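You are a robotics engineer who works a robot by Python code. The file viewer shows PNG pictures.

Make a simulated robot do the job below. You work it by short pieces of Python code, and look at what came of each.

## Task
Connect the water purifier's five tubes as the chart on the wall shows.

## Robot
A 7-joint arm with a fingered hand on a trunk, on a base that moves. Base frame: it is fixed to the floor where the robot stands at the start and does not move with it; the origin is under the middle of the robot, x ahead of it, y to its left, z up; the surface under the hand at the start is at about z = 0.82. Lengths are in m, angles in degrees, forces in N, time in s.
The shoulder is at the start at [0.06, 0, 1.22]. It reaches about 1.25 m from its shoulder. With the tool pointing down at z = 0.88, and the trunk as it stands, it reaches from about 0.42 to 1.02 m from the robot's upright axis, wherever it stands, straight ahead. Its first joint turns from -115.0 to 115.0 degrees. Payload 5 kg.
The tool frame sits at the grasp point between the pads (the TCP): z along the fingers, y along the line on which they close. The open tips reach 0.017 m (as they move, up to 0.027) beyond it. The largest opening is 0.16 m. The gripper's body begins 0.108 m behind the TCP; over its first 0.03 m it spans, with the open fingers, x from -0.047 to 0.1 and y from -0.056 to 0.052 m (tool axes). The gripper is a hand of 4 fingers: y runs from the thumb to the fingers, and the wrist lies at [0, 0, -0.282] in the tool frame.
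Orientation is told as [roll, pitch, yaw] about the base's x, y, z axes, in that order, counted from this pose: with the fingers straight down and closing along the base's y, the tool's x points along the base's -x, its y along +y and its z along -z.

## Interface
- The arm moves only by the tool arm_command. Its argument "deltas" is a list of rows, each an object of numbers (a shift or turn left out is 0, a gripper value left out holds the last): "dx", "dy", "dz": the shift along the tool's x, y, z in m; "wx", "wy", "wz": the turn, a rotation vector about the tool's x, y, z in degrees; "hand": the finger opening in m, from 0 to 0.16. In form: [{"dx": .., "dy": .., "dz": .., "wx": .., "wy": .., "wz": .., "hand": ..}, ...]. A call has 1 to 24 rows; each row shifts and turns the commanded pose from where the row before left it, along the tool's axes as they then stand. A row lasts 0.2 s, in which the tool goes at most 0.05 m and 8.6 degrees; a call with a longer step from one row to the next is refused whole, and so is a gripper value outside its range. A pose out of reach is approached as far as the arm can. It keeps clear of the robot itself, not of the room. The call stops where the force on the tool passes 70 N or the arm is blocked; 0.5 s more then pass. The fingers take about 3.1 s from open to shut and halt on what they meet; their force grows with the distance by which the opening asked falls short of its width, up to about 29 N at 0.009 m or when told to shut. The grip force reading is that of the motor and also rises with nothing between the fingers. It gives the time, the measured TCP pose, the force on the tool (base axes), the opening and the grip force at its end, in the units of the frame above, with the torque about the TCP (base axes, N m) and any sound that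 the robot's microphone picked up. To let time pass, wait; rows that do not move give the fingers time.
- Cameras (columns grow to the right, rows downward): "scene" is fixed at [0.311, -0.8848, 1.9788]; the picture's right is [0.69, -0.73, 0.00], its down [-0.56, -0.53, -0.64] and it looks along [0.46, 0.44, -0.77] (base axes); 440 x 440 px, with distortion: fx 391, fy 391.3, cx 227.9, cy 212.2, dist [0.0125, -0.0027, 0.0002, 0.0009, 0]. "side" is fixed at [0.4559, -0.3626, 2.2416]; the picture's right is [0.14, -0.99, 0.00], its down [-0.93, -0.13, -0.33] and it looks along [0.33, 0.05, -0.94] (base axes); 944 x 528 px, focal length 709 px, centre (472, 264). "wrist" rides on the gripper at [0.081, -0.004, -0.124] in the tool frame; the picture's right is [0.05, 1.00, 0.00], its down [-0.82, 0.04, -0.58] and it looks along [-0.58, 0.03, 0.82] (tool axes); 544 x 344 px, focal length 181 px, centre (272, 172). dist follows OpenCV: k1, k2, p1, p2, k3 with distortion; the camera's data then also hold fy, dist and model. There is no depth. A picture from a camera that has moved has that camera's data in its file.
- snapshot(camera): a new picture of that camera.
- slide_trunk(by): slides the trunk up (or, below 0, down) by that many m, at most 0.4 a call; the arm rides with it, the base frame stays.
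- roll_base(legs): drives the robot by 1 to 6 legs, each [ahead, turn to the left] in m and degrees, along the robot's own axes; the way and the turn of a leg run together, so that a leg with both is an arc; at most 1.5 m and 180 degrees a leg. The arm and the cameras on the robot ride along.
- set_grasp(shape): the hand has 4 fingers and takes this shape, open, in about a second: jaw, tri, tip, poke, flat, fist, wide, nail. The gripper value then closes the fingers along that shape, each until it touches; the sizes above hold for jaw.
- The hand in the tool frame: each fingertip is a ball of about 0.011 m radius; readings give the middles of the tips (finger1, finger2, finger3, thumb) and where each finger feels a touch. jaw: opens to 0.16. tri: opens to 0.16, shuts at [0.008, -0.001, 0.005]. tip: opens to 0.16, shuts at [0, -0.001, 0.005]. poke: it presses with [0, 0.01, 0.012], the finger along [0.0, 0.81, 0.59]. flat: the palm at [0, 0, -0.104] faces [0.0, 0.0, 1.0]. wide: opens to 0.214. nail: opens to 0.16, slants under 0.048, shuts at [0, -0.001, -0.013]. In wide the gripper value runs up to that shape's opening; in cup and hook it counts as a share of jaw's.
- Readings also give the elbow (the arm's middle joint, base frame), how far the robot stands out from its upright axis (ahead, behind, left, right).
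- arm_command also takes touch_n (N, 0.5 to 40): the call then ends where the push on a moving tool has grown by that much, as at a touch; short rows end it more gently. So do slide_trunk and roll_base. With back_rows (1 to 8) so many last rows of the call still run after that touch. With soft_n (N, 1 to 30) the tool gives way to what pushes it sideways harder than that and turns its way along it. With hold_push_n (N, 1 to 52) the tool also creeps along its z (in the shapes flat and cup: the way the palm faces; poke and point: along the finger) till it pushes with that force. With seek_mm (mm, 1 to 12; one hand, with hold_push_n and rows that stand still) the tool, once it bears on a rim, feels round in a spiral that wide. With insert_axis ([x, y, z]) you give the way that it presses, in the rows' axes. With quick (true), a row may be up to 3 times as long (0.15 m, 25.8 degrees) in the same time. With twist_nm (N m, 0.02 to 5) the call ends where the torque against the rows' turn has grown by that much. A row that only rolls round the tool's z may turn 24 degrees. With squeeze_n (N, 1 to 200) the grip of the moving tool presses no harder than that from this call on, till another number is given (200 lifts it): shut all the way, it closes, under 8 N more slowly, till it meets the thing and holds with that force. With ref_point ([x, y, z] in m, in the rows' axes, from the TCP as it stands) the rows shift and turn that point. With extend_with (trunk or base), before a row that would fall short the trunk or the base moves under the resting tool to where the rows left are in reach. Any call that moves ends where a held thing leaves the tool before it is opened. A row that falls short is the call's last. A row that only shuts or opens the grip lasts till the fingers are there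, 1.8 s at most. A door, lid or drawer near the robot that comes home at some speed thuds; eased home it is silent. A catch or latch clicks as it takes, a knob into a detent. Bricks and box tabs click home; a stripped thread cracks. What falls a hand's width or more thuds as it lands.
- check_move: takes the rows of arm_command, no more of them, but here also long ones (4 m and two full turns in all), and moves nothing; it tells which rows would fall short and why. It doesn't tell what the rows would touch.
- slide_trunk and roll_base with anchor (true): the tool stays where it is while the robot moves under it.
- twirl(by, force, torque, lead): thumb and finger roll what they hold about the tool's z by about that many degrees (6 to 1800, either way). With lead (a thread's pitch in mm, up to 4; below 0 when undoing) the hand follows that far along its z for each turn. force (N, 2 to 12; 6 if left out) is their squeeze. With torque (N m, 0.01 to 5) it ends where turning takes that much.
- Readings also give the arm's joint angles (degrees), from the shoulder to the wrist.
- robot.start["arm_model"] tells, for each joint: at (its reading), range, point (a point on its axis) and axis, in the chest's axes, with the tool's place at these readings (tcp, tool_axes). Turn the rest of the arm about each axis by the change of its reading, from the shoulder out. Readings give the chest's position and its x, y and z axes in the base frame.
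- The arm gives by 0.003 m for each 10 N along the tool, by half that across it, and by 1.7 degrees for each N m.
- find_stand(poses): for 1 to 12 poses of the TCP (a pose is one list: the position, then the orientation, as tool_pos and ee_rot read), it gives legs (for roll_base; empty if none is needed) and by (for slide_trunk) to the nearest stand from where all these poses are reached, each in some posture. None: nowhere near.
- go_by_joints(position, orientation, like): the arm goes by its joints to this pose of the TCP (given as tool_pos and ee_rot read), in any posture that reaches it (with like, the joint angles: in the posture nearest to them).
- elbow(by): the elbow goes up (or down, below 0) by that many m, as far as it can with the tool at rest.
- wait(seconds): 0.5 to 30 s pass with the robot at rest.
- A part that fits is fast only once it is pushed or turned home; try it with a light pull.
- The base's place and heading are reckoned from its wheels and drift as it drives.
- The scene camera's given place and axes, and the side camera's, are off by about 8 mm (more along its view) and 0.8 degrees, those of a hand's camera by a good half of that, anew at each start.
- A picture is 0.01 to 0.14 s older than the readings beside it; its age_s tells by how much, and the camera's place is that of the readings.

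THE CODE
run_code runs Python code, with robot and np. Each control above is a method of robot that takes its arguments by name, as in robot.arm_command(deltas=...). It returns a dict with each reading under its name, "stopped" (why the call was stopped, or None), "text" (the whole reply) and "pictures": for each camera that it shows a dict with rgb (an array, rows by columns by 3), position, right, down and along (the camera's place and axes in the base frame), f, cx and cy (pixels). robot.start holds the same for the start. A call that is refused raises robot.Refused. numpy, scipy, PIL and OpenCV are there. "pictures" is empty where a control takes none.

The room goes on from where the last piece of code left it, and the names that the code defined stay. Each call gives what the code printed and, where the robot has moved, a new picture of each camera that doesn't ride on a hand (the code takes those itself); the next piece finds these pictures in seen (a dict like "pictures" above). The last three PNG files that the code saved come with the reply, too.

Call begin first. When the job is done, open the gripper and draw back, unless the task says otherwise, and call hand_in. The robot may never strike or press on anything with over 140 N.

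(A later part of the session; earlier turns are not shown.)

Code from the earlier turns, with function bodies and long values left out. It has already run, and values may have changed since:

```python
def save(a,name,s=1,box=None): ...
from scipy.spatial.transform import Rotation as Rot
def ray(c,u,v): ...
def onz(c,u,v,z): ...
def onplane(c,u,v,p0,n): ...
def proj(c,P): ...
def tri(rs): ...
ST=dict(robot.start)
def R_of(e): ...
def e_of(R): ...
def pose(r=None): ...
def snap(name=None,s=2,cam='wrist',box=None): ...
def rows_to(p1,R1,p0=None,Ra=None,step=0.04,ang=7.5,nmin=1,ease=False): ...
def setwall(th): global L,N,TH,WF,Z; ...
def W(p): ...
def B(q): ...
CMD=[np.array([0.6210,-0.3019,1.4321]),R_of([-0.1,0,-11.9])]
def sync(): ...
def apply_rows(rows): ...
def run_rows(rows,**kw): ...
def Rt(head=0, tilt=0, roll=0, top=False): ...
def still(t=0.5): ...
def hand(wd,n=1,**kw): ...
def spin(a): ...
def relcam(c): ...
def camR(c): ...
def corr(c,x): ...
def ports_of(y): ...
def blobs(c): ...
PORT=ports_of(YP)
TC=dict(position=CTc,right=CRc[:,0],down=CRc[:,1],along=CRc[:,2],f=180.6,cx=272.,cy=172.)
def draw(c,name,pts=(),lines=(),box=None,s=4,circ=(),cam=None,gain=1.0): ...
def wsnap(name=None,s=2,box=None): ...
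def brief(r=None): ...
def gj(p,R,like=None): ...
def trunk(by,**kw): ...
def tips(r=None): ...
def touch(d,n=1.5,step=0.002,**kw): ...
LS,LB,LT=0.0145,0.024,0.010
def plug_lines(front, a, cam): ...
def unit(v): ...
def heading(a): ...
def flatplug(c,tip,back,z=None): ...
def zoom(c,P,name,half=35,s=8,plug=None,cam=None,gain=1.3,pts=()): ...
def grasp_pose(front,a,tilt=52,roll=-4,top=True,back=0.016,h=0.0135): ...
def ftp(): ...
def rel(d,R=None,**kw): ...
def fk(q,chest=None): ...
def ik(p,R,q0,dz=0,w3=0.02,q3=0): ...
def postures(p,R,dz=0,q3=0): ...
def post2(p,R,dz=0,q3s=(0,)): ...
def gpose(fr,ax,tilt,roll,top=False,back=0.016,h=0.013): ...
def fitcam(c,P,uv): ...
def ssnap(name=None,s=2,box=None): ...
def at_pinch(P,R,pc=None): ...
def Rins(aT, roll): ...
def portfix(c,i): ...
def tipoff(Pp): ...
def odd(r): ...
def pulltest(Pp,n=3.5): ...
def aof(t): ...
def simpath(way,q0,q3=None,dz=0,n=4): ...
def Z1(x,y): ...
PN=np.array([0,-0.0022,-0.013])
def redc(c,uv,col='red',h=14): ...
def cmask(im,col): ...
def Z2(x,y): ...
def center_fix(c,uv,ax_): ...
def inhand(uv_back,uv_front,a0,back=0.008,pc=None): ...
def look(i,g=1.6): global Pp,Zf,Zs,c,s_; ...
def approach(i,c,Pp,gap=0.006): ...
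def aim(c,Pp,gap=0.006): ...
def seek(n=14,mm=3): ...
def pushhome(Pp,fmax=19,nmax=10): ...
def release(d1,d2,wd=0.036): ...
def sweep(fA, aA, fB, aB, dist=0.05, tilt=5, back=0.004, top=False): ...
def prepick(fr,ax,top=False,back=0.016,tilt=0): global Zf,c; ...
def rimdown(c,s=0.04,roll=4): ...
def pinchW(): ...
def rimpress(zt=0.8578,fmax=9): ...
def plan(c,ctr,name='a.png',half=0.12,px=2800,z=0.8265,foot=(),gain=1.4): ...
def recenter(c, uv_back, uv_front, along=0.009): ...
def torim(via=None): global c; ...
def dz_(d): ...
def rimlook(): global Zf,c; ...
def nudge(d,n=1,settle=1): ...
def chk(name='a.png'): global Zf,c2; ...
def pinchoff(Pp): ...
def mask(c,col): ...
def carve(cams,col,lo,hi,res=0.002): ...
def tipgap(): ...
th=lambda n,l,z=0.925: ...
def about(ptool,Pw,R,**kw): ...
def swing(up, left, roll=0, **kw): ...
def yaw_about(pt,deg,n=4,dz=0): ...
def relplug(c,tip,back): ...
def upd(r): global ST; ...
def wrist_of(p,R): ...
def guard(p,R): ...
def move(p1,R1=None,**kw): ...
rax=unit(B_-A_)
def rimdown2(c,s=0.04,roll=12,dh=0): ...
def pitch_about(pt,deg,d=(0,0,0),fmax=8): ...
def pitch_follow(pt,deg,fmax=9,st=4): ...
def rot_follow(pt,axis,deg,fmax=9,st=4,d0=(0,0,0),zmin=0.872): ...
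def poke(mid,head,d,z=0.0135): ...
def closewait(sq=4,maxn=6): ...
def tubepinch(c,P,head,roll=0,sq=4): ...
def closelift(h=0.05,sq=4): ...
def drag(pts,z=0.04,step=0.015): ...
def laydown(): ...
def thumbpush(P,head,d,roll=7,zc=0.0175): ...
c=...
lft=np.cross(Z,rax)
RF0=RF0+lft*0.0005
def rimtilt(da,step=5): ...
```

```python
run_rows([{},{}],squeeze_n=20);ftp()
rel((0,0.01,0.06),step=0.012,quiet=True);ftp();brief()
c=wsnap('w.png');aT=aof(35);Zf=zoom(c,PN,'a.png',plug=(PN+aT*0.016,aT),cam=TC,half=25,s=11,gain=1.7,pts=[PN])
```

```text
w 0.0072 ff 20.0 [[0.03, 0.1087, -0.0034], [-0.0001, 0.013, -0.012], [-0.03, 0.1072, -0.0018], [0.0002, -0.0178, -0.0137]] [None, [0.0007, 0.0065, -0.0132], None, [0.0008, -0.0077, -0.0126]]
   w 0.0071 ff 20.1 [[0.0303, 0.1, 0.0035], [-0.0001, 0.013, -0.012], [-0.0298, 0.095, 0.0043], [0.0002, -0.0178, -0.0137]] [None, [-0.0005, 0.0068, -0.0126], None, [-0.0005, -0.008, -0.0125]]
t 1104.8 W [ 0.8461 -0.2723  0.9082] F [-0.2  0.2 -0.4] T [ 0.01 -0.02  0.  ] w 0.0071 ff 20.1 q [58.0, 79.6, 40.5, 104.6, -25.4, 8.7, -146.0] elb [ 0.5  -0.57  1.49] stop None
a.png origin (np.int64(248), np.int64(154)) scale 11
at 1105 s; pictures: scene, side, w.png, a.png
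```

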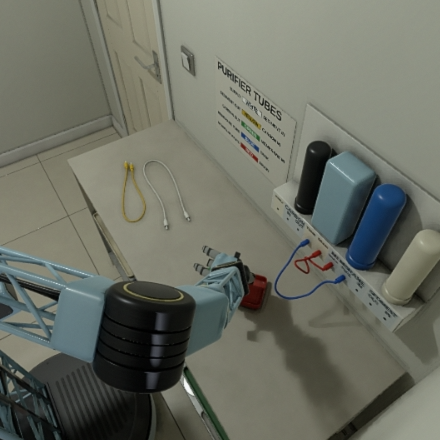

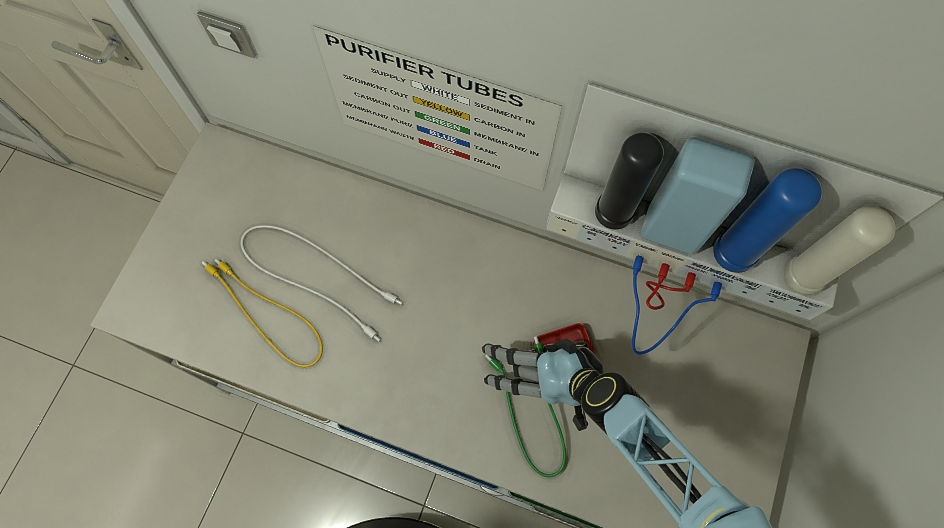

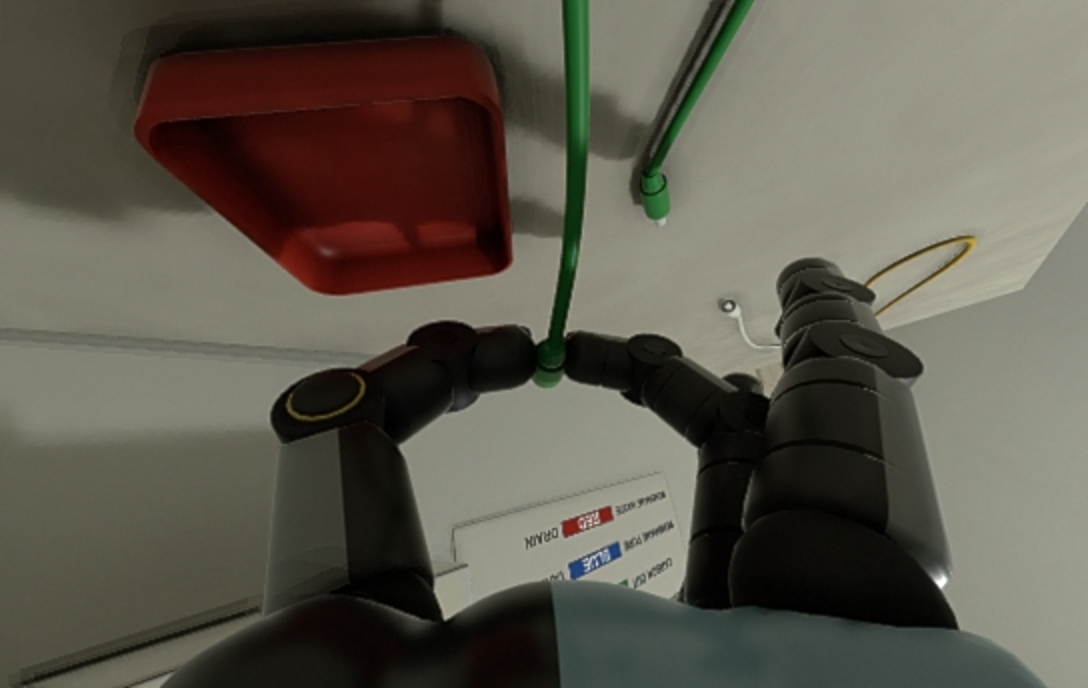

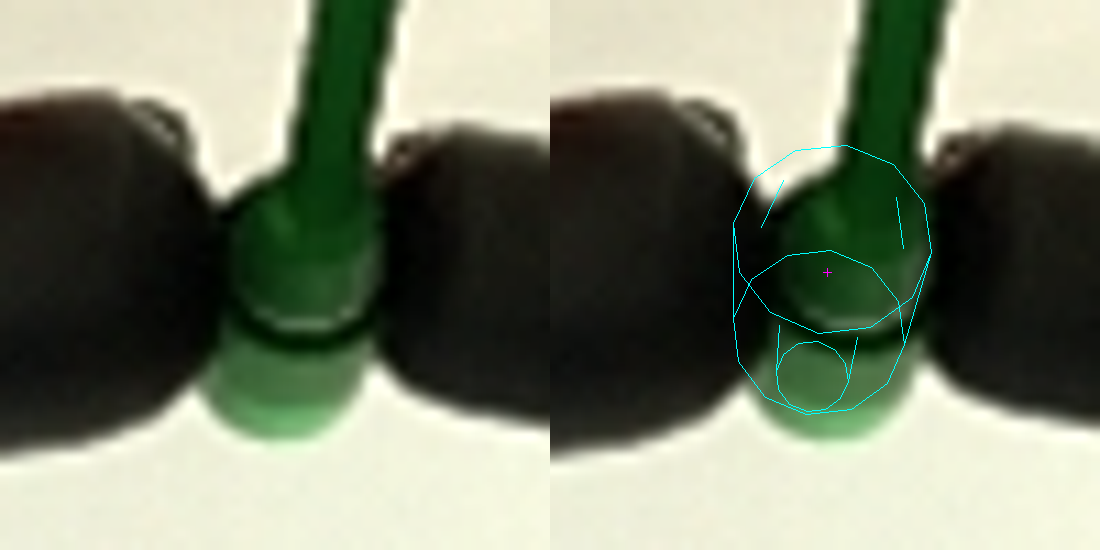

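```python
frT,aT=inhand(Zf(300,260),Zf(282,359),aof(35),back=0.007);tipT=frT+aT*LS
Pp=PORT[2]
R1=Rins(aT,-25);R2=Rins(aT,-70)
way=[(CMD[0].copy(),CMD[1].copy()),(at_pinch(B((0.87,-0.28,1.01)),R1),R1),(Pp-N*0.06-R2@tipT,R2),(Pp-R2@tipT,R2)]
dzt=ST['chest position'][2]-robot.start['chest position'][2];print(dzt)
simpath(way,ST['joint angles'],q3=0,dz=dzt,n=3)
print(wrist_of(*way[-1]), W(way[-1][0]+np.array(ST['fingertips'])@R2.T))
```

```text
front [-0.015  -0.001  -0.0049] axis [-0.8361 -0.0053  0.5485] t=33.3
0.2107000000000001
    [  54.  101.   36.   84.  -10.    9. -172.] 0.01 elb [ 0.52 -0.55  1.51] wr [ 0.75 -0.41  1.13]
    [ 18.  85.   0.  96. -43. -33. -92.] 0.00 elb [ 0.69 -0.33  1.64] wr [ 0.72 -0.34  1.18]
    [  10.   82.   -0.  103.   -4.  -38. -114.] 0.00 elb [ 0.71 -0.26  1.67] wr [ 0.71 -0.26  1.2 ]
    [   1.   81.   -0.  104.   28.  -45. -127.] 0.00 elb [ 0.72 -0.18  1.68] wr [ 0.72 -0.18  1.21]
    [  -2.   83.   -0.   98.   45.  -51. -146.] 0.00 elb [ 0.72 -0.16  1.66] wr [ 0.75 -0.16  1.19]
    [  -4.   87.   -0.   91.   55.  -60. -161.] 0.00 elb [ 0.72 -0.14  1.62] wr [ 0.78 -0.14  1.16]
    [  -8.   93.   -5.   82.   64.  -66. -172.] 0.00 elb [ 0.71 -0.11  1.57] wr [ 0.8  -0.13  1.12]
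    [ -13.   94.  -12.   79.   71.  -60. -172.] 0.01 elb [ 0.7  -0.07  1.56] wr [ 0.82 -0.13  1.12]
    [ -21.   97.  -23.   75.   82.  -50. -172.] 0.06 elb [ 0.68 -0.01  1.54] wr [ 0.84 -0.13  1.12]
    [ -26.  100.  -31.   73.   89.  -43. -172.] 0.66 elb [0.67 0.02 1.52] wr [ 0.86 -0.14  1.12]
[ 0.8626 -0.1314  1.122 ] [[ 0.9933 -0.3368  0.9401]
 [ 1.0107 -0.3387  1.0319]
 [ 1.044  -0.3081  0.9556]
 [ 1.0097 -0.3481  1.0613]]
at 1105 s; pictures: none, as the robot has not moved
```

```python
for roll in(-55,-65,-75):
    R2=Rins(aT,roll);p2=Pp+N*0.0145-R2@tipT;print(roll,'wrist',wrist_of(p2,R2),'idle',W(p2+np.array(ST['fingertips'])[[0,2]]@R2.T).round(3).tolist())
    post2(p2,R2,q3s=(0,))
R2=Rins(aT,-65)
way=[(CMD[0].copy(),CMD[1].copy()),(at_pinch(B((0.87,-0.28,1.01)),R1),R1),(Pp-N*0.06-R2@tipT,R2),(Pp+N*0.0145-R2@tipT,R2)]
simpath(way,ST['joint angles'],q3=0,dz=0,n=3)
```

```text
-55 wrist [ 0.8771 -0.1582  1.1738] idle [[1.008, -0.31, 0.945], [1.059, -0.286, 0.967]]
    [  -1.   66.   -0.   96. -117.   51.    2.] elb [ 0.69 -0.16  1.6 ]
-65 wrist [ 0.8771 -0.1388  1.1401] idle [[1.008, -0.328, 0.941], [1.059, -0.3, 0.959]]
    [  -3.   69.   -0.   94. -116.   61.   -2.] elb [ 0.7  -0.15  1.57]
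-75 wrist [ 0.8771 -0.1255  1.1035] idle [[1.008, -0.346, 0.94], [1.059, -0.316, 0.953]]
    [  -4.   73.   -0.   91. -116.   70.   -7.] elb [ 0.71 -0.14  1.53]
    [ -2.  73.   3.  91.  62. -72. 172.] elb [ 0.71 -0.15  1.53]
    [  55.   77.   37.  105.    3.    8. -172.] 0.01 elb [ 0.52 -0.56  1.51] wr [ 0.75 -0.41  1.13]
    [ 18.  61.   0. 115. -50. -29. -84.] 0.00 elb [ 0.65 -0.32  1.64] wr [ 0.72 -0.34  1.18]
    [  10.   57.   -0.  121.   -4.  -31. -113.] 0.00 elb [ 0.65 -0.25  1.66] wr [ 0.71 -0.26  1.2 ]
    [   1.   56.   -0.  121.   33.  -38. -133.] 0.00 elb [ 0.66 -0.18  1.67] wr [ 0.72 -0.18  1.21]
    [  -1.   59.   -0.  116.   48.  -45. -150.] 0.00 elb [ 0.67 -0.16  1.65] wr [ 0.75 -0.16  1.2 ]
    [  -3.   62.   -0.  111.   56.  -55. -163.] 0.00 elb [ 0.68 -0.15  1.63] wr [ 0.78 -0.14  1.17]
    [  -6.   67.   -4.  105.   62.  -62. -172.] 0.00 elb [ 0.69 -0.12  1.59] wr [ 0.8  -0.14  1.14]
    [ -12.   68.  -11.  101.   65.  -56. -172.] 0.01 elb [ 0.69 -0.08  1.58] wr [ 0.83 -0.14  1.14]
    [ -18.   70.  -19.   98.   70.  -48. -172.] 0.02 elb [ 0.68 -0.04  1.56] wr [ 0.85 -0.14  1.14]
    [ -25.   75.  -30.   94.   78.  -38. -172.] 0.05 elb [0.67 0.02 1.52] wr [ 0.88 -0.14  1.14]
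at 1105 s; pictures: none, as the robot has not moved
```

```python
R1=Rins(aT,-10)
Rm=Rot.from_rotvec(Z*np.radians(20)).as_matrix()@R1
move(at_pinch(B((0.86,-0.27,0.98)),Rm),Rm,step=0.02,ang=4);ftp()
R1=Rins(aT,-30)
move(at_pinch(B((0.88,-0.28,1.02)),R1),R1,step=0.02,ang=5);ftp()
c=wsnap('w.png')
```

```text
t 1108.0 W [ 0.8671 -0.2665  0.9697] F [-0.6 -0.1 -0.4] T [ 0.04 -0.01 -0.04] w 0.0071 ff 20.4 q [29.6, 60.2, 18.3, 120.5, -1.9, -30.1, -136.5] elb [ 0.62 -0.38  1.65] stop None
   err [0.0005 0.0008 0.0008] 0.29
   w 0.0071 ff 20.4 [[0.0303, 0.1, 0.0035], [-0.0001, 0.013, -0.012], [-0.0306, 0.0958, 0.0048], [0.0002, -0.0178, -0.0137]] [None, [0.0001, 0.0066, -0.0128], None, [0.0, -0.0073, -0.0133]]
t 1110.4 W [ 0.8873 -0.2838  1.0091] F [ 0.9 -0.5 -0.2] T [-0.02  0.01 -0.03] w 0.0069 ff 19.9 q [3.2, 57.5, 4.2, 119.3, 40.8, -43.1, -143.3] elb [ 0.66 -0.19  1.67] stop None
   err [ 0.0002 -0.0003 -0.0004] 0.21
   w 0.0069 ff 19.9 [[0.0303, 0.1, 0.0035], [-0.0001, 0.013, -0.012], [-0.0306, 0.0958, 0.0048], [0.0002, -0.0178, -0.0137]] [None, [0.0, 0.0066, -0.0123], None, [-0.0004, -0.0083, -0.0129]]
at 1110 s; pictures: scene, side, w.png
```

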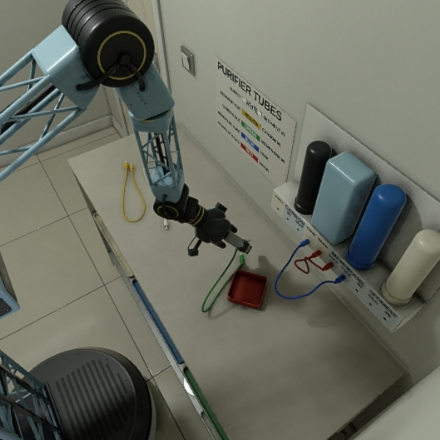

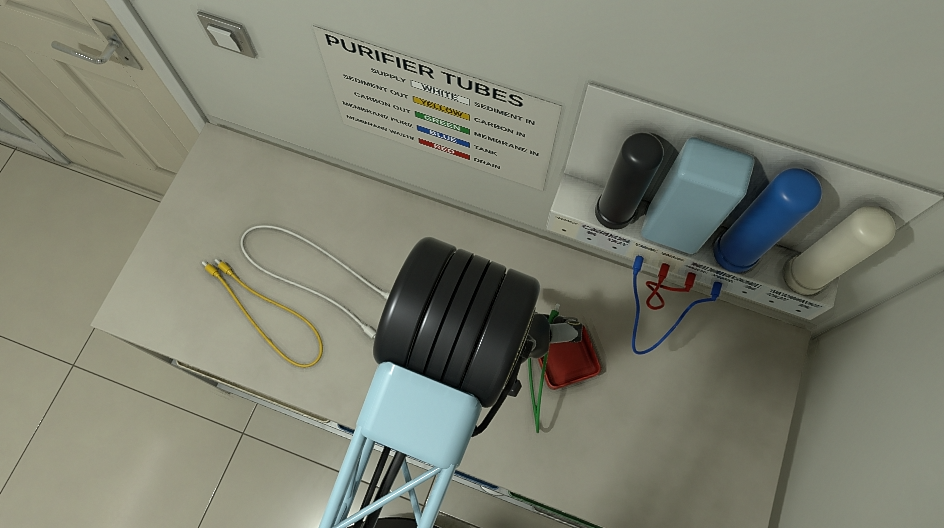

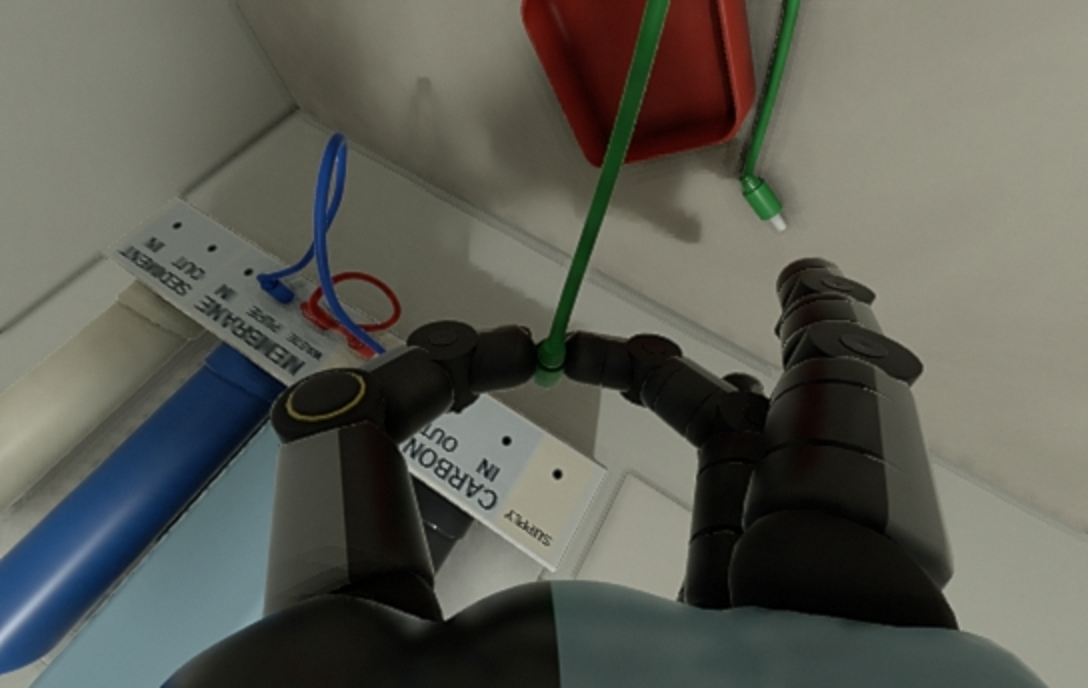

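```python
R2=Rins(aT,-58)
move(Pp-N*0.07+L*0.02-R2@tipT,R2,step=0.015,ang=5)
move(Pp-N*0.025-R2@tipT,R2,step=0.01,settle=3);ftp()
look(2)
```

```text
t 1112.4 W [ 0.9476 -0.3307  1.0369] F [ 0.  -0.1 -0.2] T [ 0.03 -0.03 -0.01] w 0.0069 ff 19.8 q [-10.6, 65.0, -7.6, 107.5, 61.5, -53.8, -164.9] elb [ 0.68 -0.09  1.61] stop None
   err [ 0.0003  0.0007 -0.0015] 0.24
t 1114.1 W [ 0.9945 -0.3508  1.0374] F [-0.1  0.1 -1. ] T [-0.02  0.02  0.  ] w 0.0069 ff 19.4 q [-8.7, 66.4, -8.3, 100.9, 62.7, -50.4, -169.9] elb [ 0.69 -0.11  1.6 ] stop None
   err [ 0.0022  0.0006 -0.001 ] 0.27
   w 0.0069 ff 19.4 [[0.0303, 0.1, 0.0035], [-0.0001, 0.013, -0.012], [-0.0306, 0.0958, 0.0048], [0.0002, -0.0178, -0.0137]] [None, [-0.0008, 0.0073, -0.0131], None, [0.0001, -0.0075, -0.0128]]
ports [(0, [1.4, -0.7]), (1, [1.4, -0.7]), (8, [0.8, -0.2]), (9, [0.6, -0.1])]
tip-port [-23.7   0.6   0.5]
a.png origin (np.int64(248), np.int64(154)) scale 11
c.png origin (np.int64(584), np.int64(234)) scale 9
at 1114 s; pictures: scene, side, b.png, a.png, c.png
```

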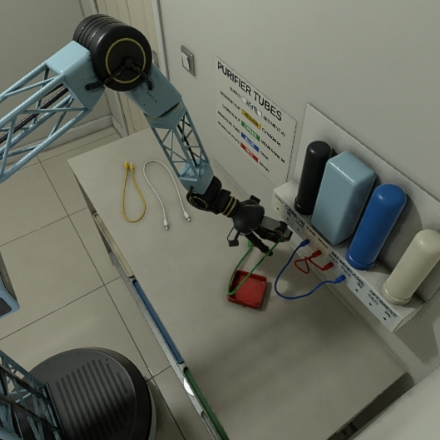

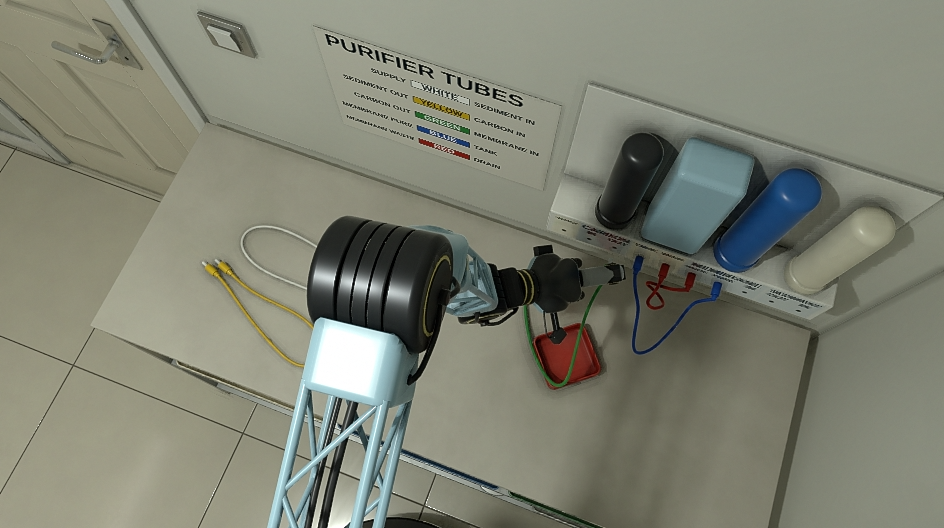

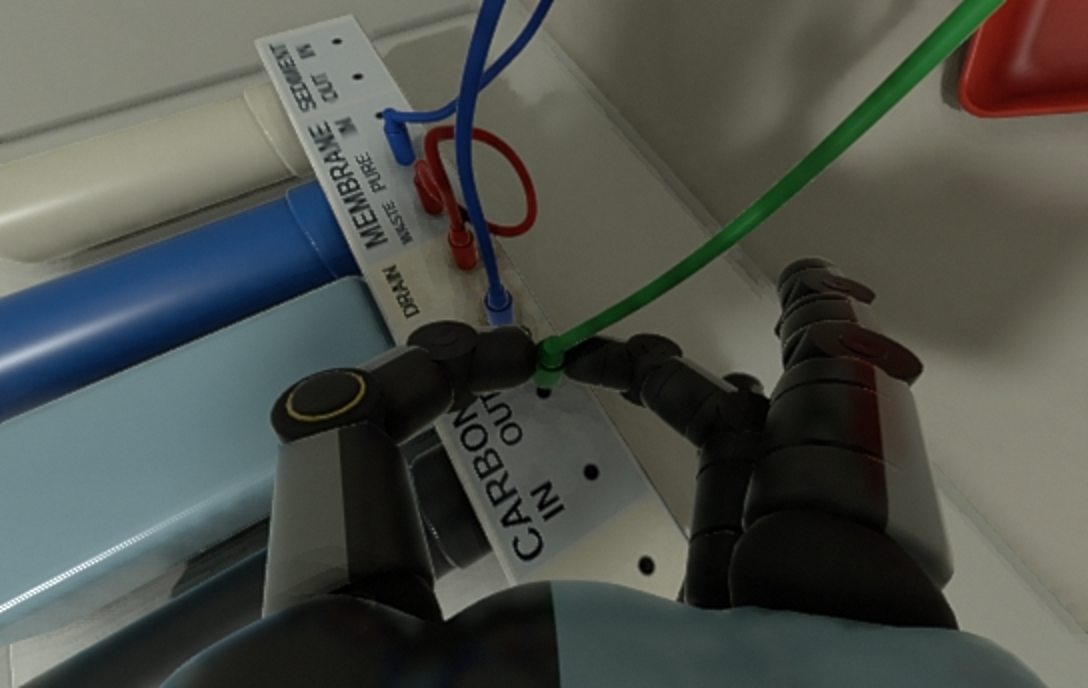

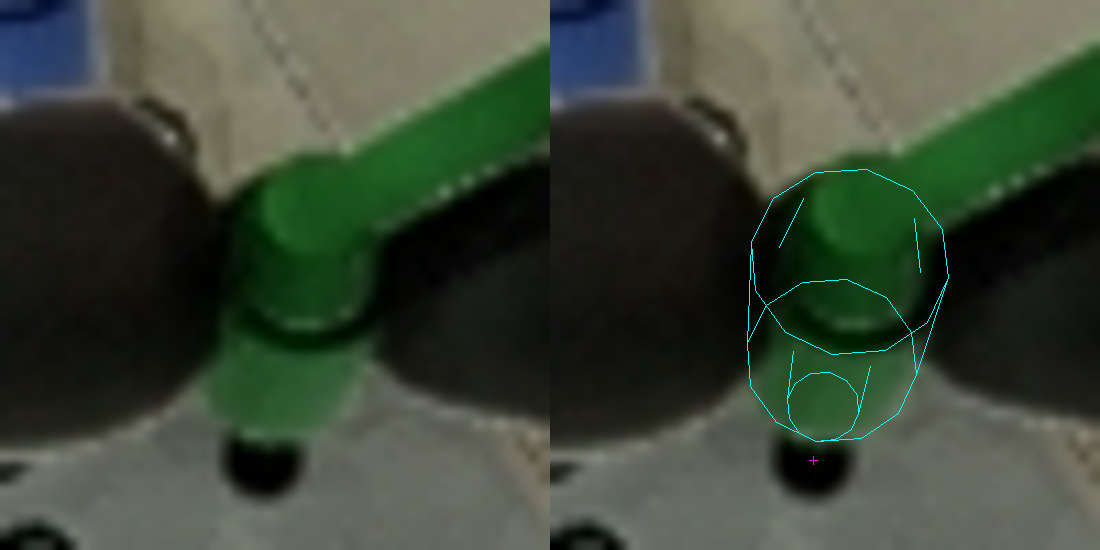

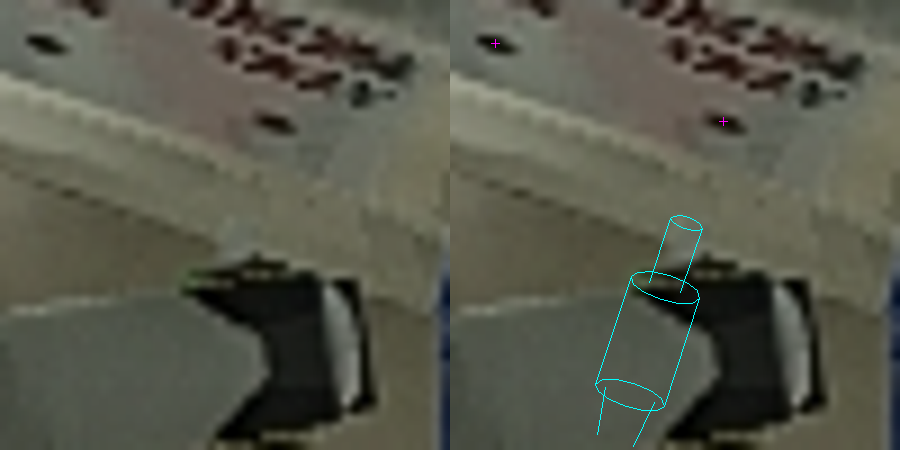

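```python
aim(c,Pp,0.005)
run_rows([{}],squeeze_n=14)
r=touch(N*0.012,3.5,step=0.001);brief();print(tipoff(Pp),pinchoff(Pp));odd(r)
chk()
```

```text
before [-6.9 -0.4 -0.9]
t 1118.5 W [ 1.0161 -0.3505  1.0386] F [ 0.2 -0.6  0.3] T [-0.    0.01  0.04] w 0.007 ff 14.5 q [-10.4, 67.7, -11.0, 97.1, 66.0, -47.3, -172.0] elb [ 0.69 -0.09  1.59] stop stopped in row 9: the force on the tool changed by as much as was asked; the commanded pose now lies on the row's line, as far along as the tool got
[-1.1 -0.6  1. ] [-32.6  -2.4   1.2]
   >> ["stopped in row 9: the force on the tool changed by as much as was asked; the commanded pose now lies on the row's line, as far along as the tool got"]
a.png origin (np.int64(248), np.int64(154)) scale 11
at 1119 s; pictures: scene, side, a.png
```

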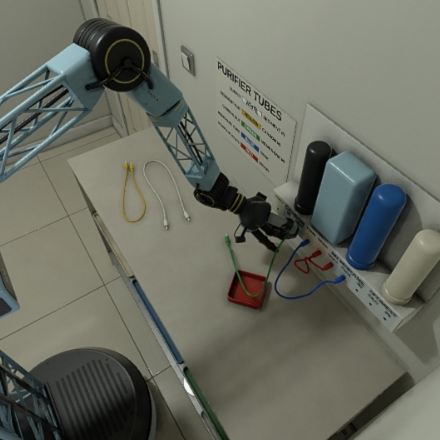

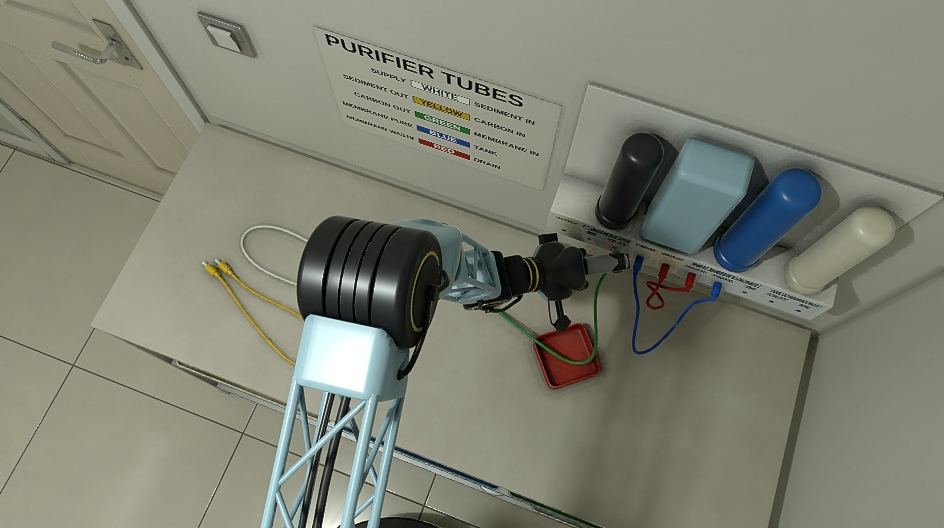

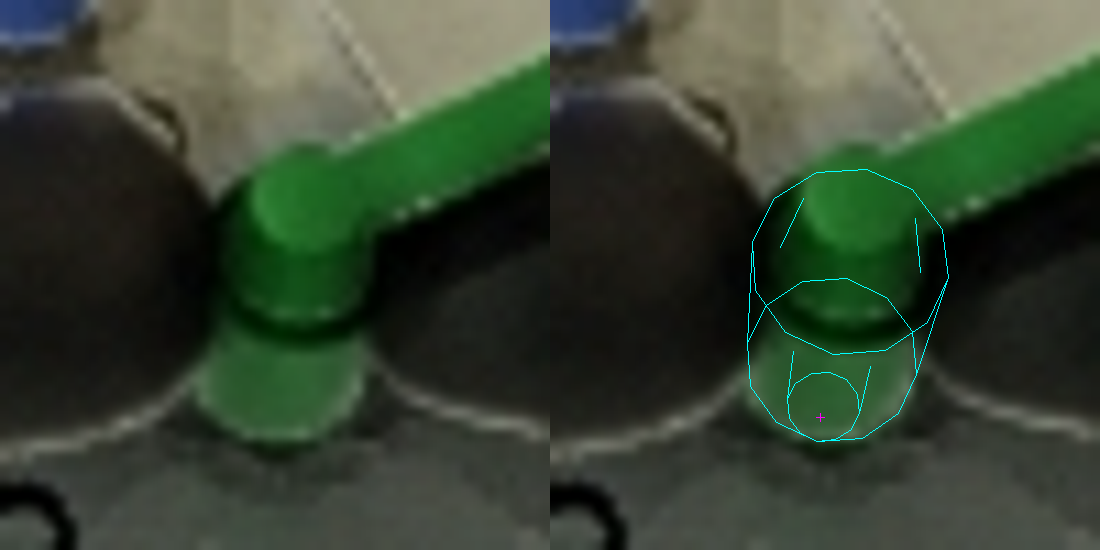

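```python
nudge(-N*0.006,2)
r=upd(robot.elbow(by=-0.05));brief();sync()
look(2)
```

```text
t 1121.0 W [ 1.0106 -0.3526  1.039 ] F [ 0.2  0.2 -0.4] T [-0.    0.01  0.  ] w 0.0069 ff 13.9 q [-27.5, 73.9, -33.2, 98.1, 72.0, -30.1, -160.5] elb [0.66 0.03 1.54] stop None
ports [(0, [0.4, -0.9]), (1, [0.7, -0.8]), (8, [2.3, -0.1]), (9, [2.5, 0.0])]
tip-port [-5.5 -0.9  0.5]
a.png origin (np.int64(248), np.int64(154)) scale 11
c.png origin (np.int64(589), np.int64(225)) scale 9
at 1121 s; pictures: scene, side, b.png, a.png, c.png
```

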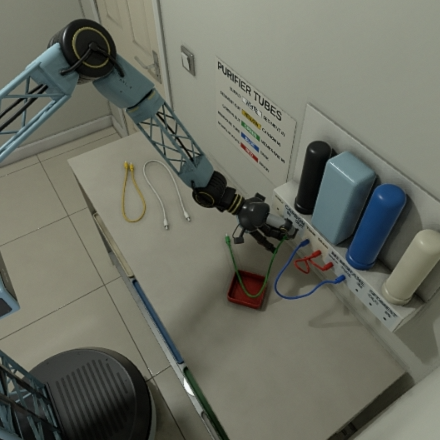

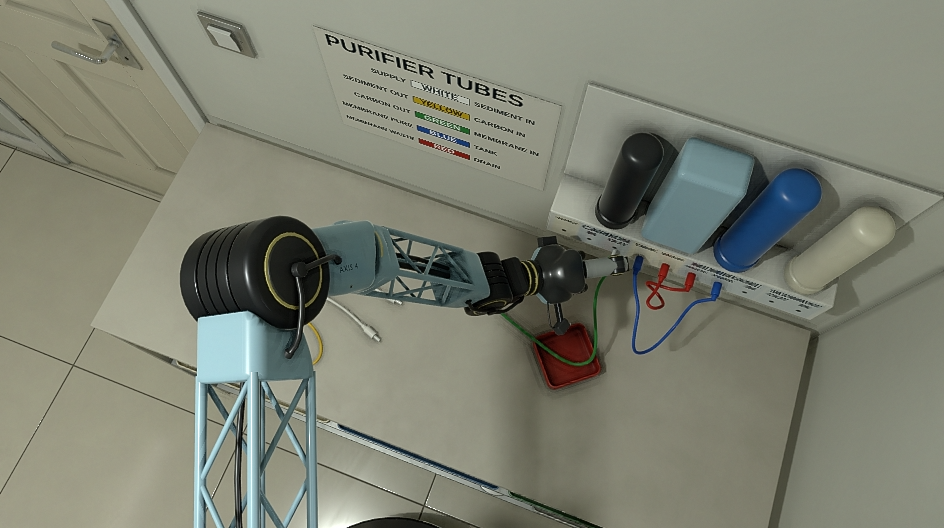

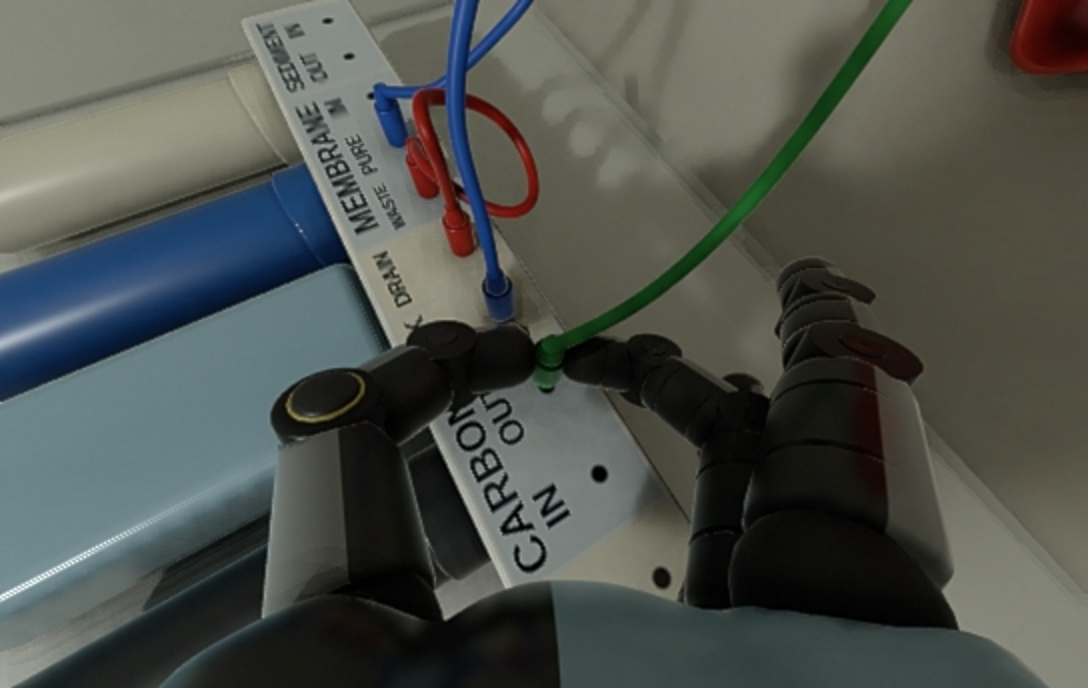

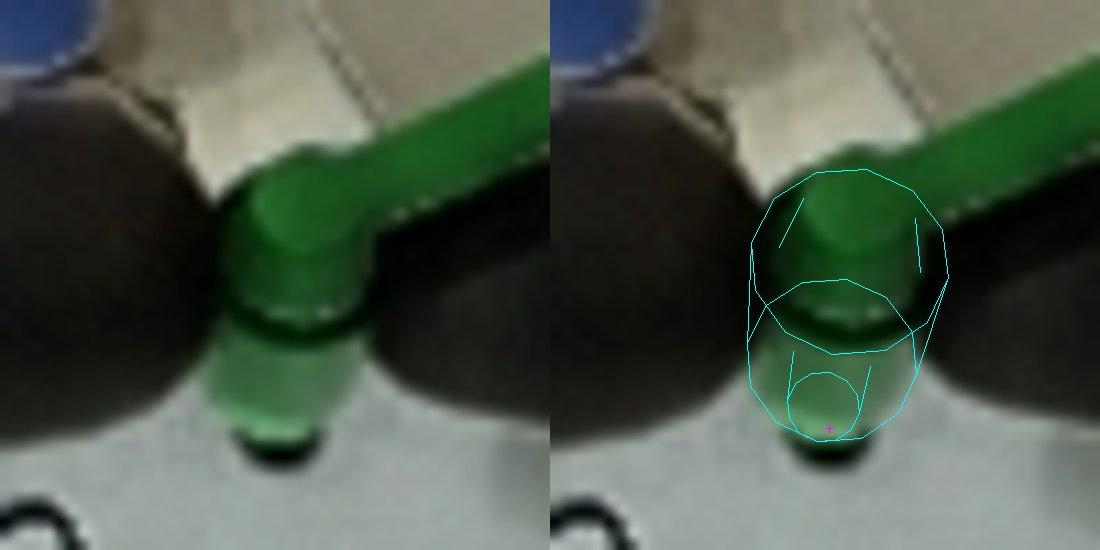

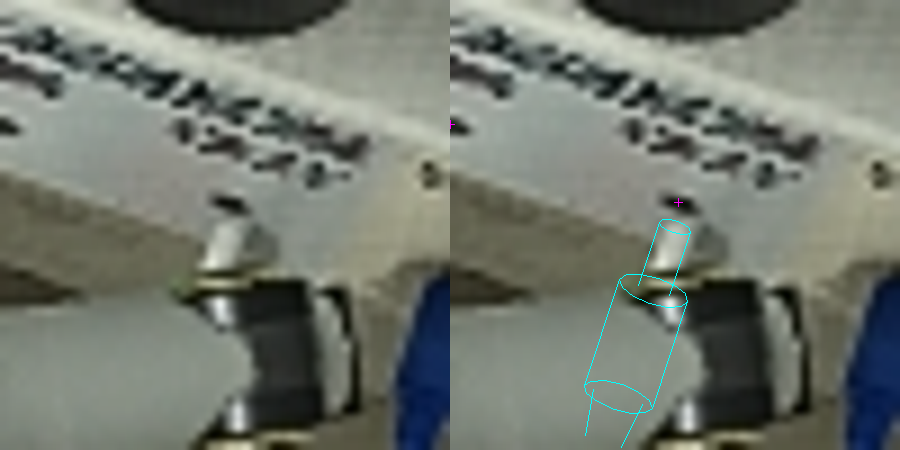

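```python
frT,aT=inhand(Zf(295,253),Zf(280,358),aT,back=0.007);tipT=frT+aT*LS
aim(c,Pp,0.004)
e=B(tipoff(Pp)/1000*[0,1,1])
r=touch(N*0.011-e*0.0,3.5,step=0.001);brief();print(tipoff(Pp),pinchoff(Pp))
chk()
```

```text
front [-0.015  -0.0012 -0.0049] axis [-0.8457  0.003   0.5336] t=32.2
before [-4.1 -0.6  0.2]
t 1124.8 W [ 1.0218 -0.3494  1.0367] F [-0.9 -0.2  0.4] T [-0.01  0.01 -0.03] w 0.0074 ff 13.8 q [-27.4, 74.3, -33.3, 96.0, 76.8, -29.2, -165.4] elb [0.67 0.03 1.54] stop stopped in row 11: the force on the tool changed by as much as was asked; the commanded pose now lies on the row's line, as far along as the tool got
[ 4.8  0.9 -0.8] [-26.7  -0.7  -0.5]
a.png origin (np.int64(248), np.int64(154)) scale 11
at 1125 s; pictures: scene, side, a.png
```

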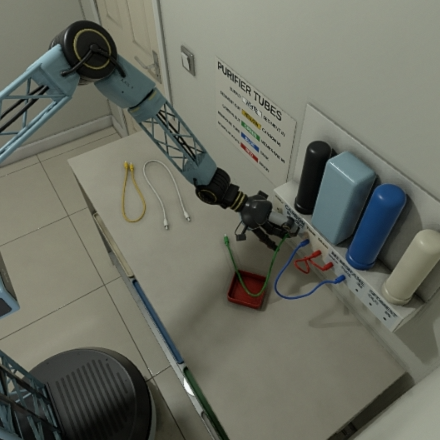

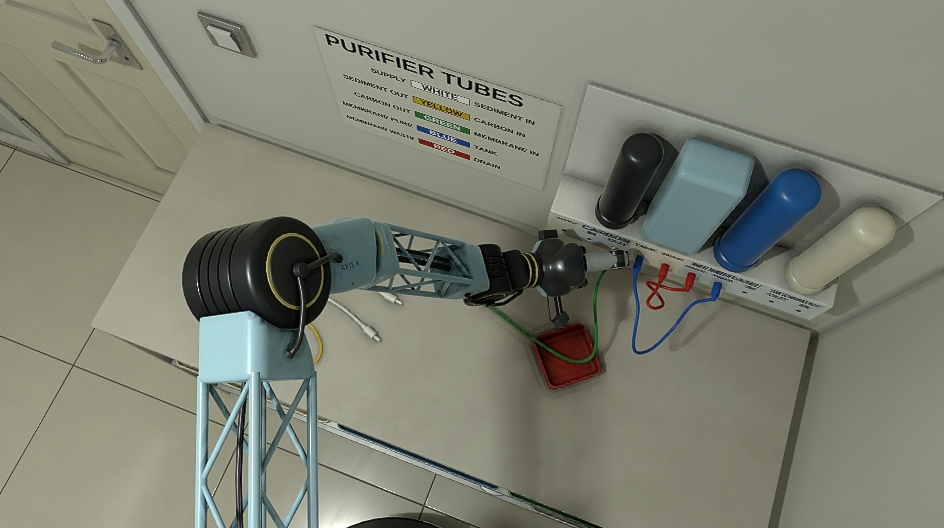

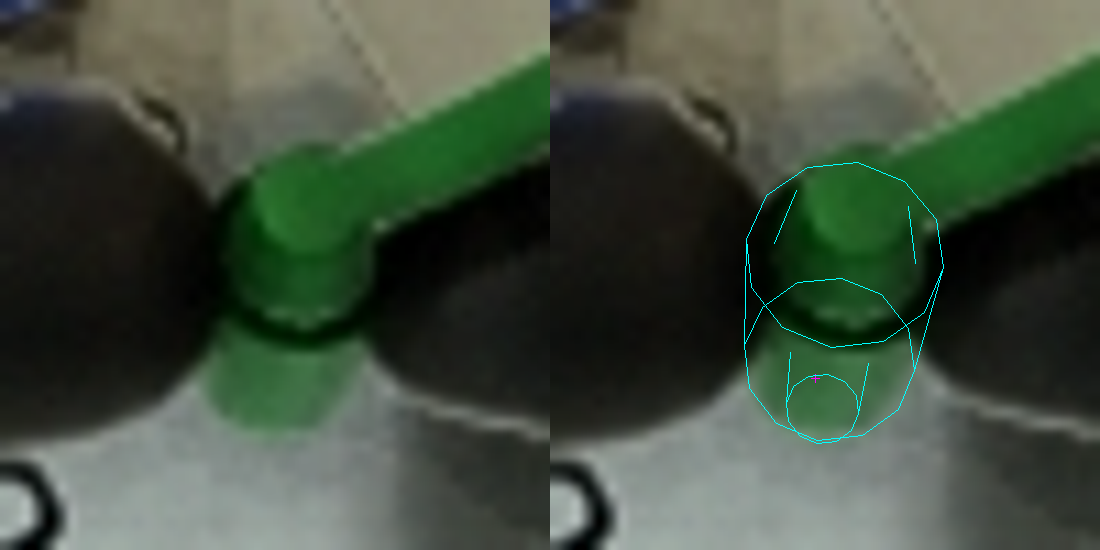

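```python
sn=pushhome(Pp,fmax=19,nmax=12);print(sn,pinchoff(Pp));chk()
```

```text
push F [-4.7  0.   0.2] [4.9 2.  0. ] w 0.0075 14.1 []
   push F [-3.6 -0.   1. ] [ 6.9  1.6 -0. ] w 0.0075 14.2 []
   push F [-3.9  0.2 -0.1] [ 8.1  0.2 -0. ] w 0.0075 14.0 []
   push F [-5.6  0.1  0.4] [7.8 1.1 0.6] w 0.0075 13.8 []
   push F [-9.3  0.4 -0.9] [ 9.8  1.  -0.4] w 0.0076 13.9 []
   push F [-10.5  -0.1  -0.5] [10.4  0.6 -0.7] w 0.0076 14.1 []
   push F [-13.7   0.8  -1.6] [11.8  0.1  1. ] w 0.0082 13.7 []
   !! heard: snap
   push F [-9.7  0.2 -1.2] [13.9  0.3  0.1] w 0.0082 13.7 ['heard: snap']
   push F [-13.1  -0.1   0.5] [14.7 -0.2 -0.4] w 0.0082 14.0 []
   push F [-15.8   0.4   1.6] [15.1 -0.4 -0.4] w 0.0084 14.0 []
   w 0.0084 ff 14.0 [[0.0303, 0.1, 0.0035], [0.0, 0.0135, -0.0131], [-0.0306, 0.0958, 0.0048], [0.0002, -0.0178, -0.0137]] [None, [-0.0005, 0.007, -0.013], None, [-0.0004, -0.0073, -0.015]]
True [-16.4  -2.   -0.1]
a.png origin (np.int64(248), np.int64(154)) scale 11
at 1133 s; pictures: scene, side, a.png
```

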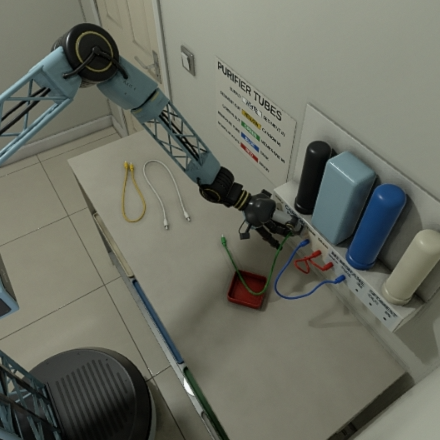

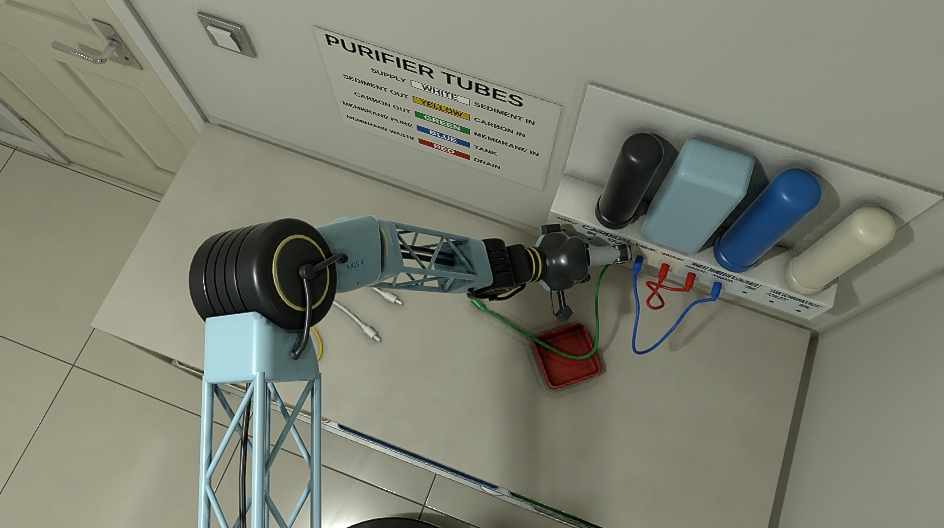

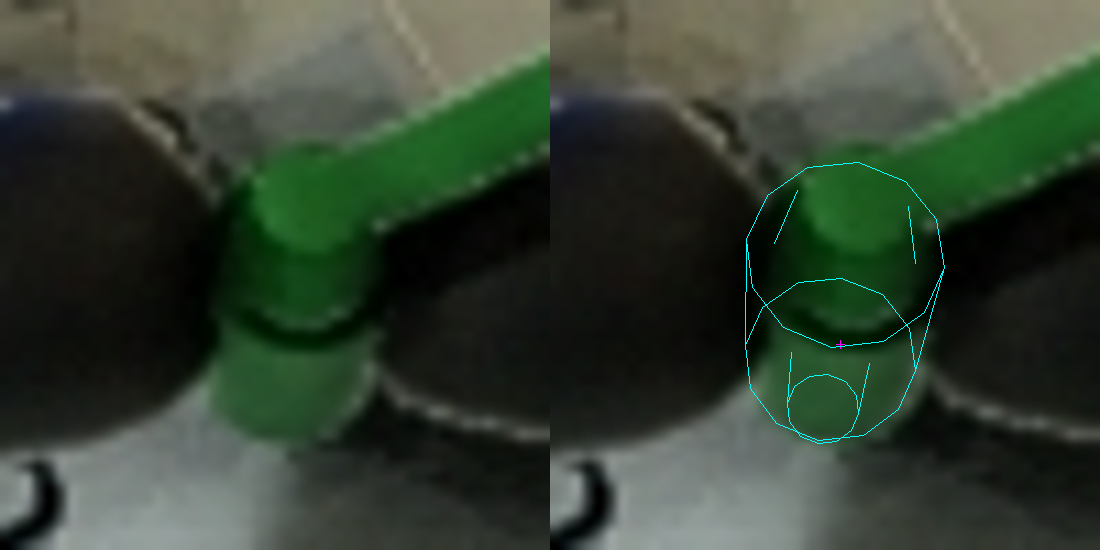

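```python
pulltest(Pp)
release(B((-0.008,0.05,0.018)),B((-0.07,0.08,0.03)))
c=wsnap('w.png');s=ssnap();f=plan(s,(0.88,-0.22),'a.png',half=0.22,px=2000,gain=1.3)
```

```text
pull F -8.8 [14.7 -0.1 -0. ]
   pull F -2.9 [15.1  0.8  0.3]
   pull F 2.6 [14.7  1.   0.4]
   pull F 3.0 [14.6  1.   0.3]
   pull F 3.1 [14.6  1.   0.3]
   pull F 6.5 [13.4  0.2 -0.7]
   w 0.0357 ff 0.0 [[0.0298, 0.124, -0.0138], [-0.0002, 0.0282, -0.0126], [-0.0296, 0.1236, -0.0137], [0.001, -0.0304, -0.0142]] None
t 1142.6 W [ 1.0221 -0.3009  1.0559] F [-0.4 -0.8 -0.4] T [ 0.02 -0.01  0.01] w 0.0357 ff 0.1 q [-31.2, 72.4, -33.0, 96.3, 85.0, -29.7, -172.2] elb [0.65 0.06 1.56] stop None
t 1147.8 W [ 0.953  -0.2202  1.0855] F [ 0.7 -0.6 -0.8] T [0.01 0.01 0.01] w 0.0357 ff 0.0 q [-39.9, 66.2, -31.0, 106.6, 88.7, -34.1, -171.3] elb [0.59 0.11 1.61] stop None
at 1148 s; pictures: scene, side, w.png, a.png
```

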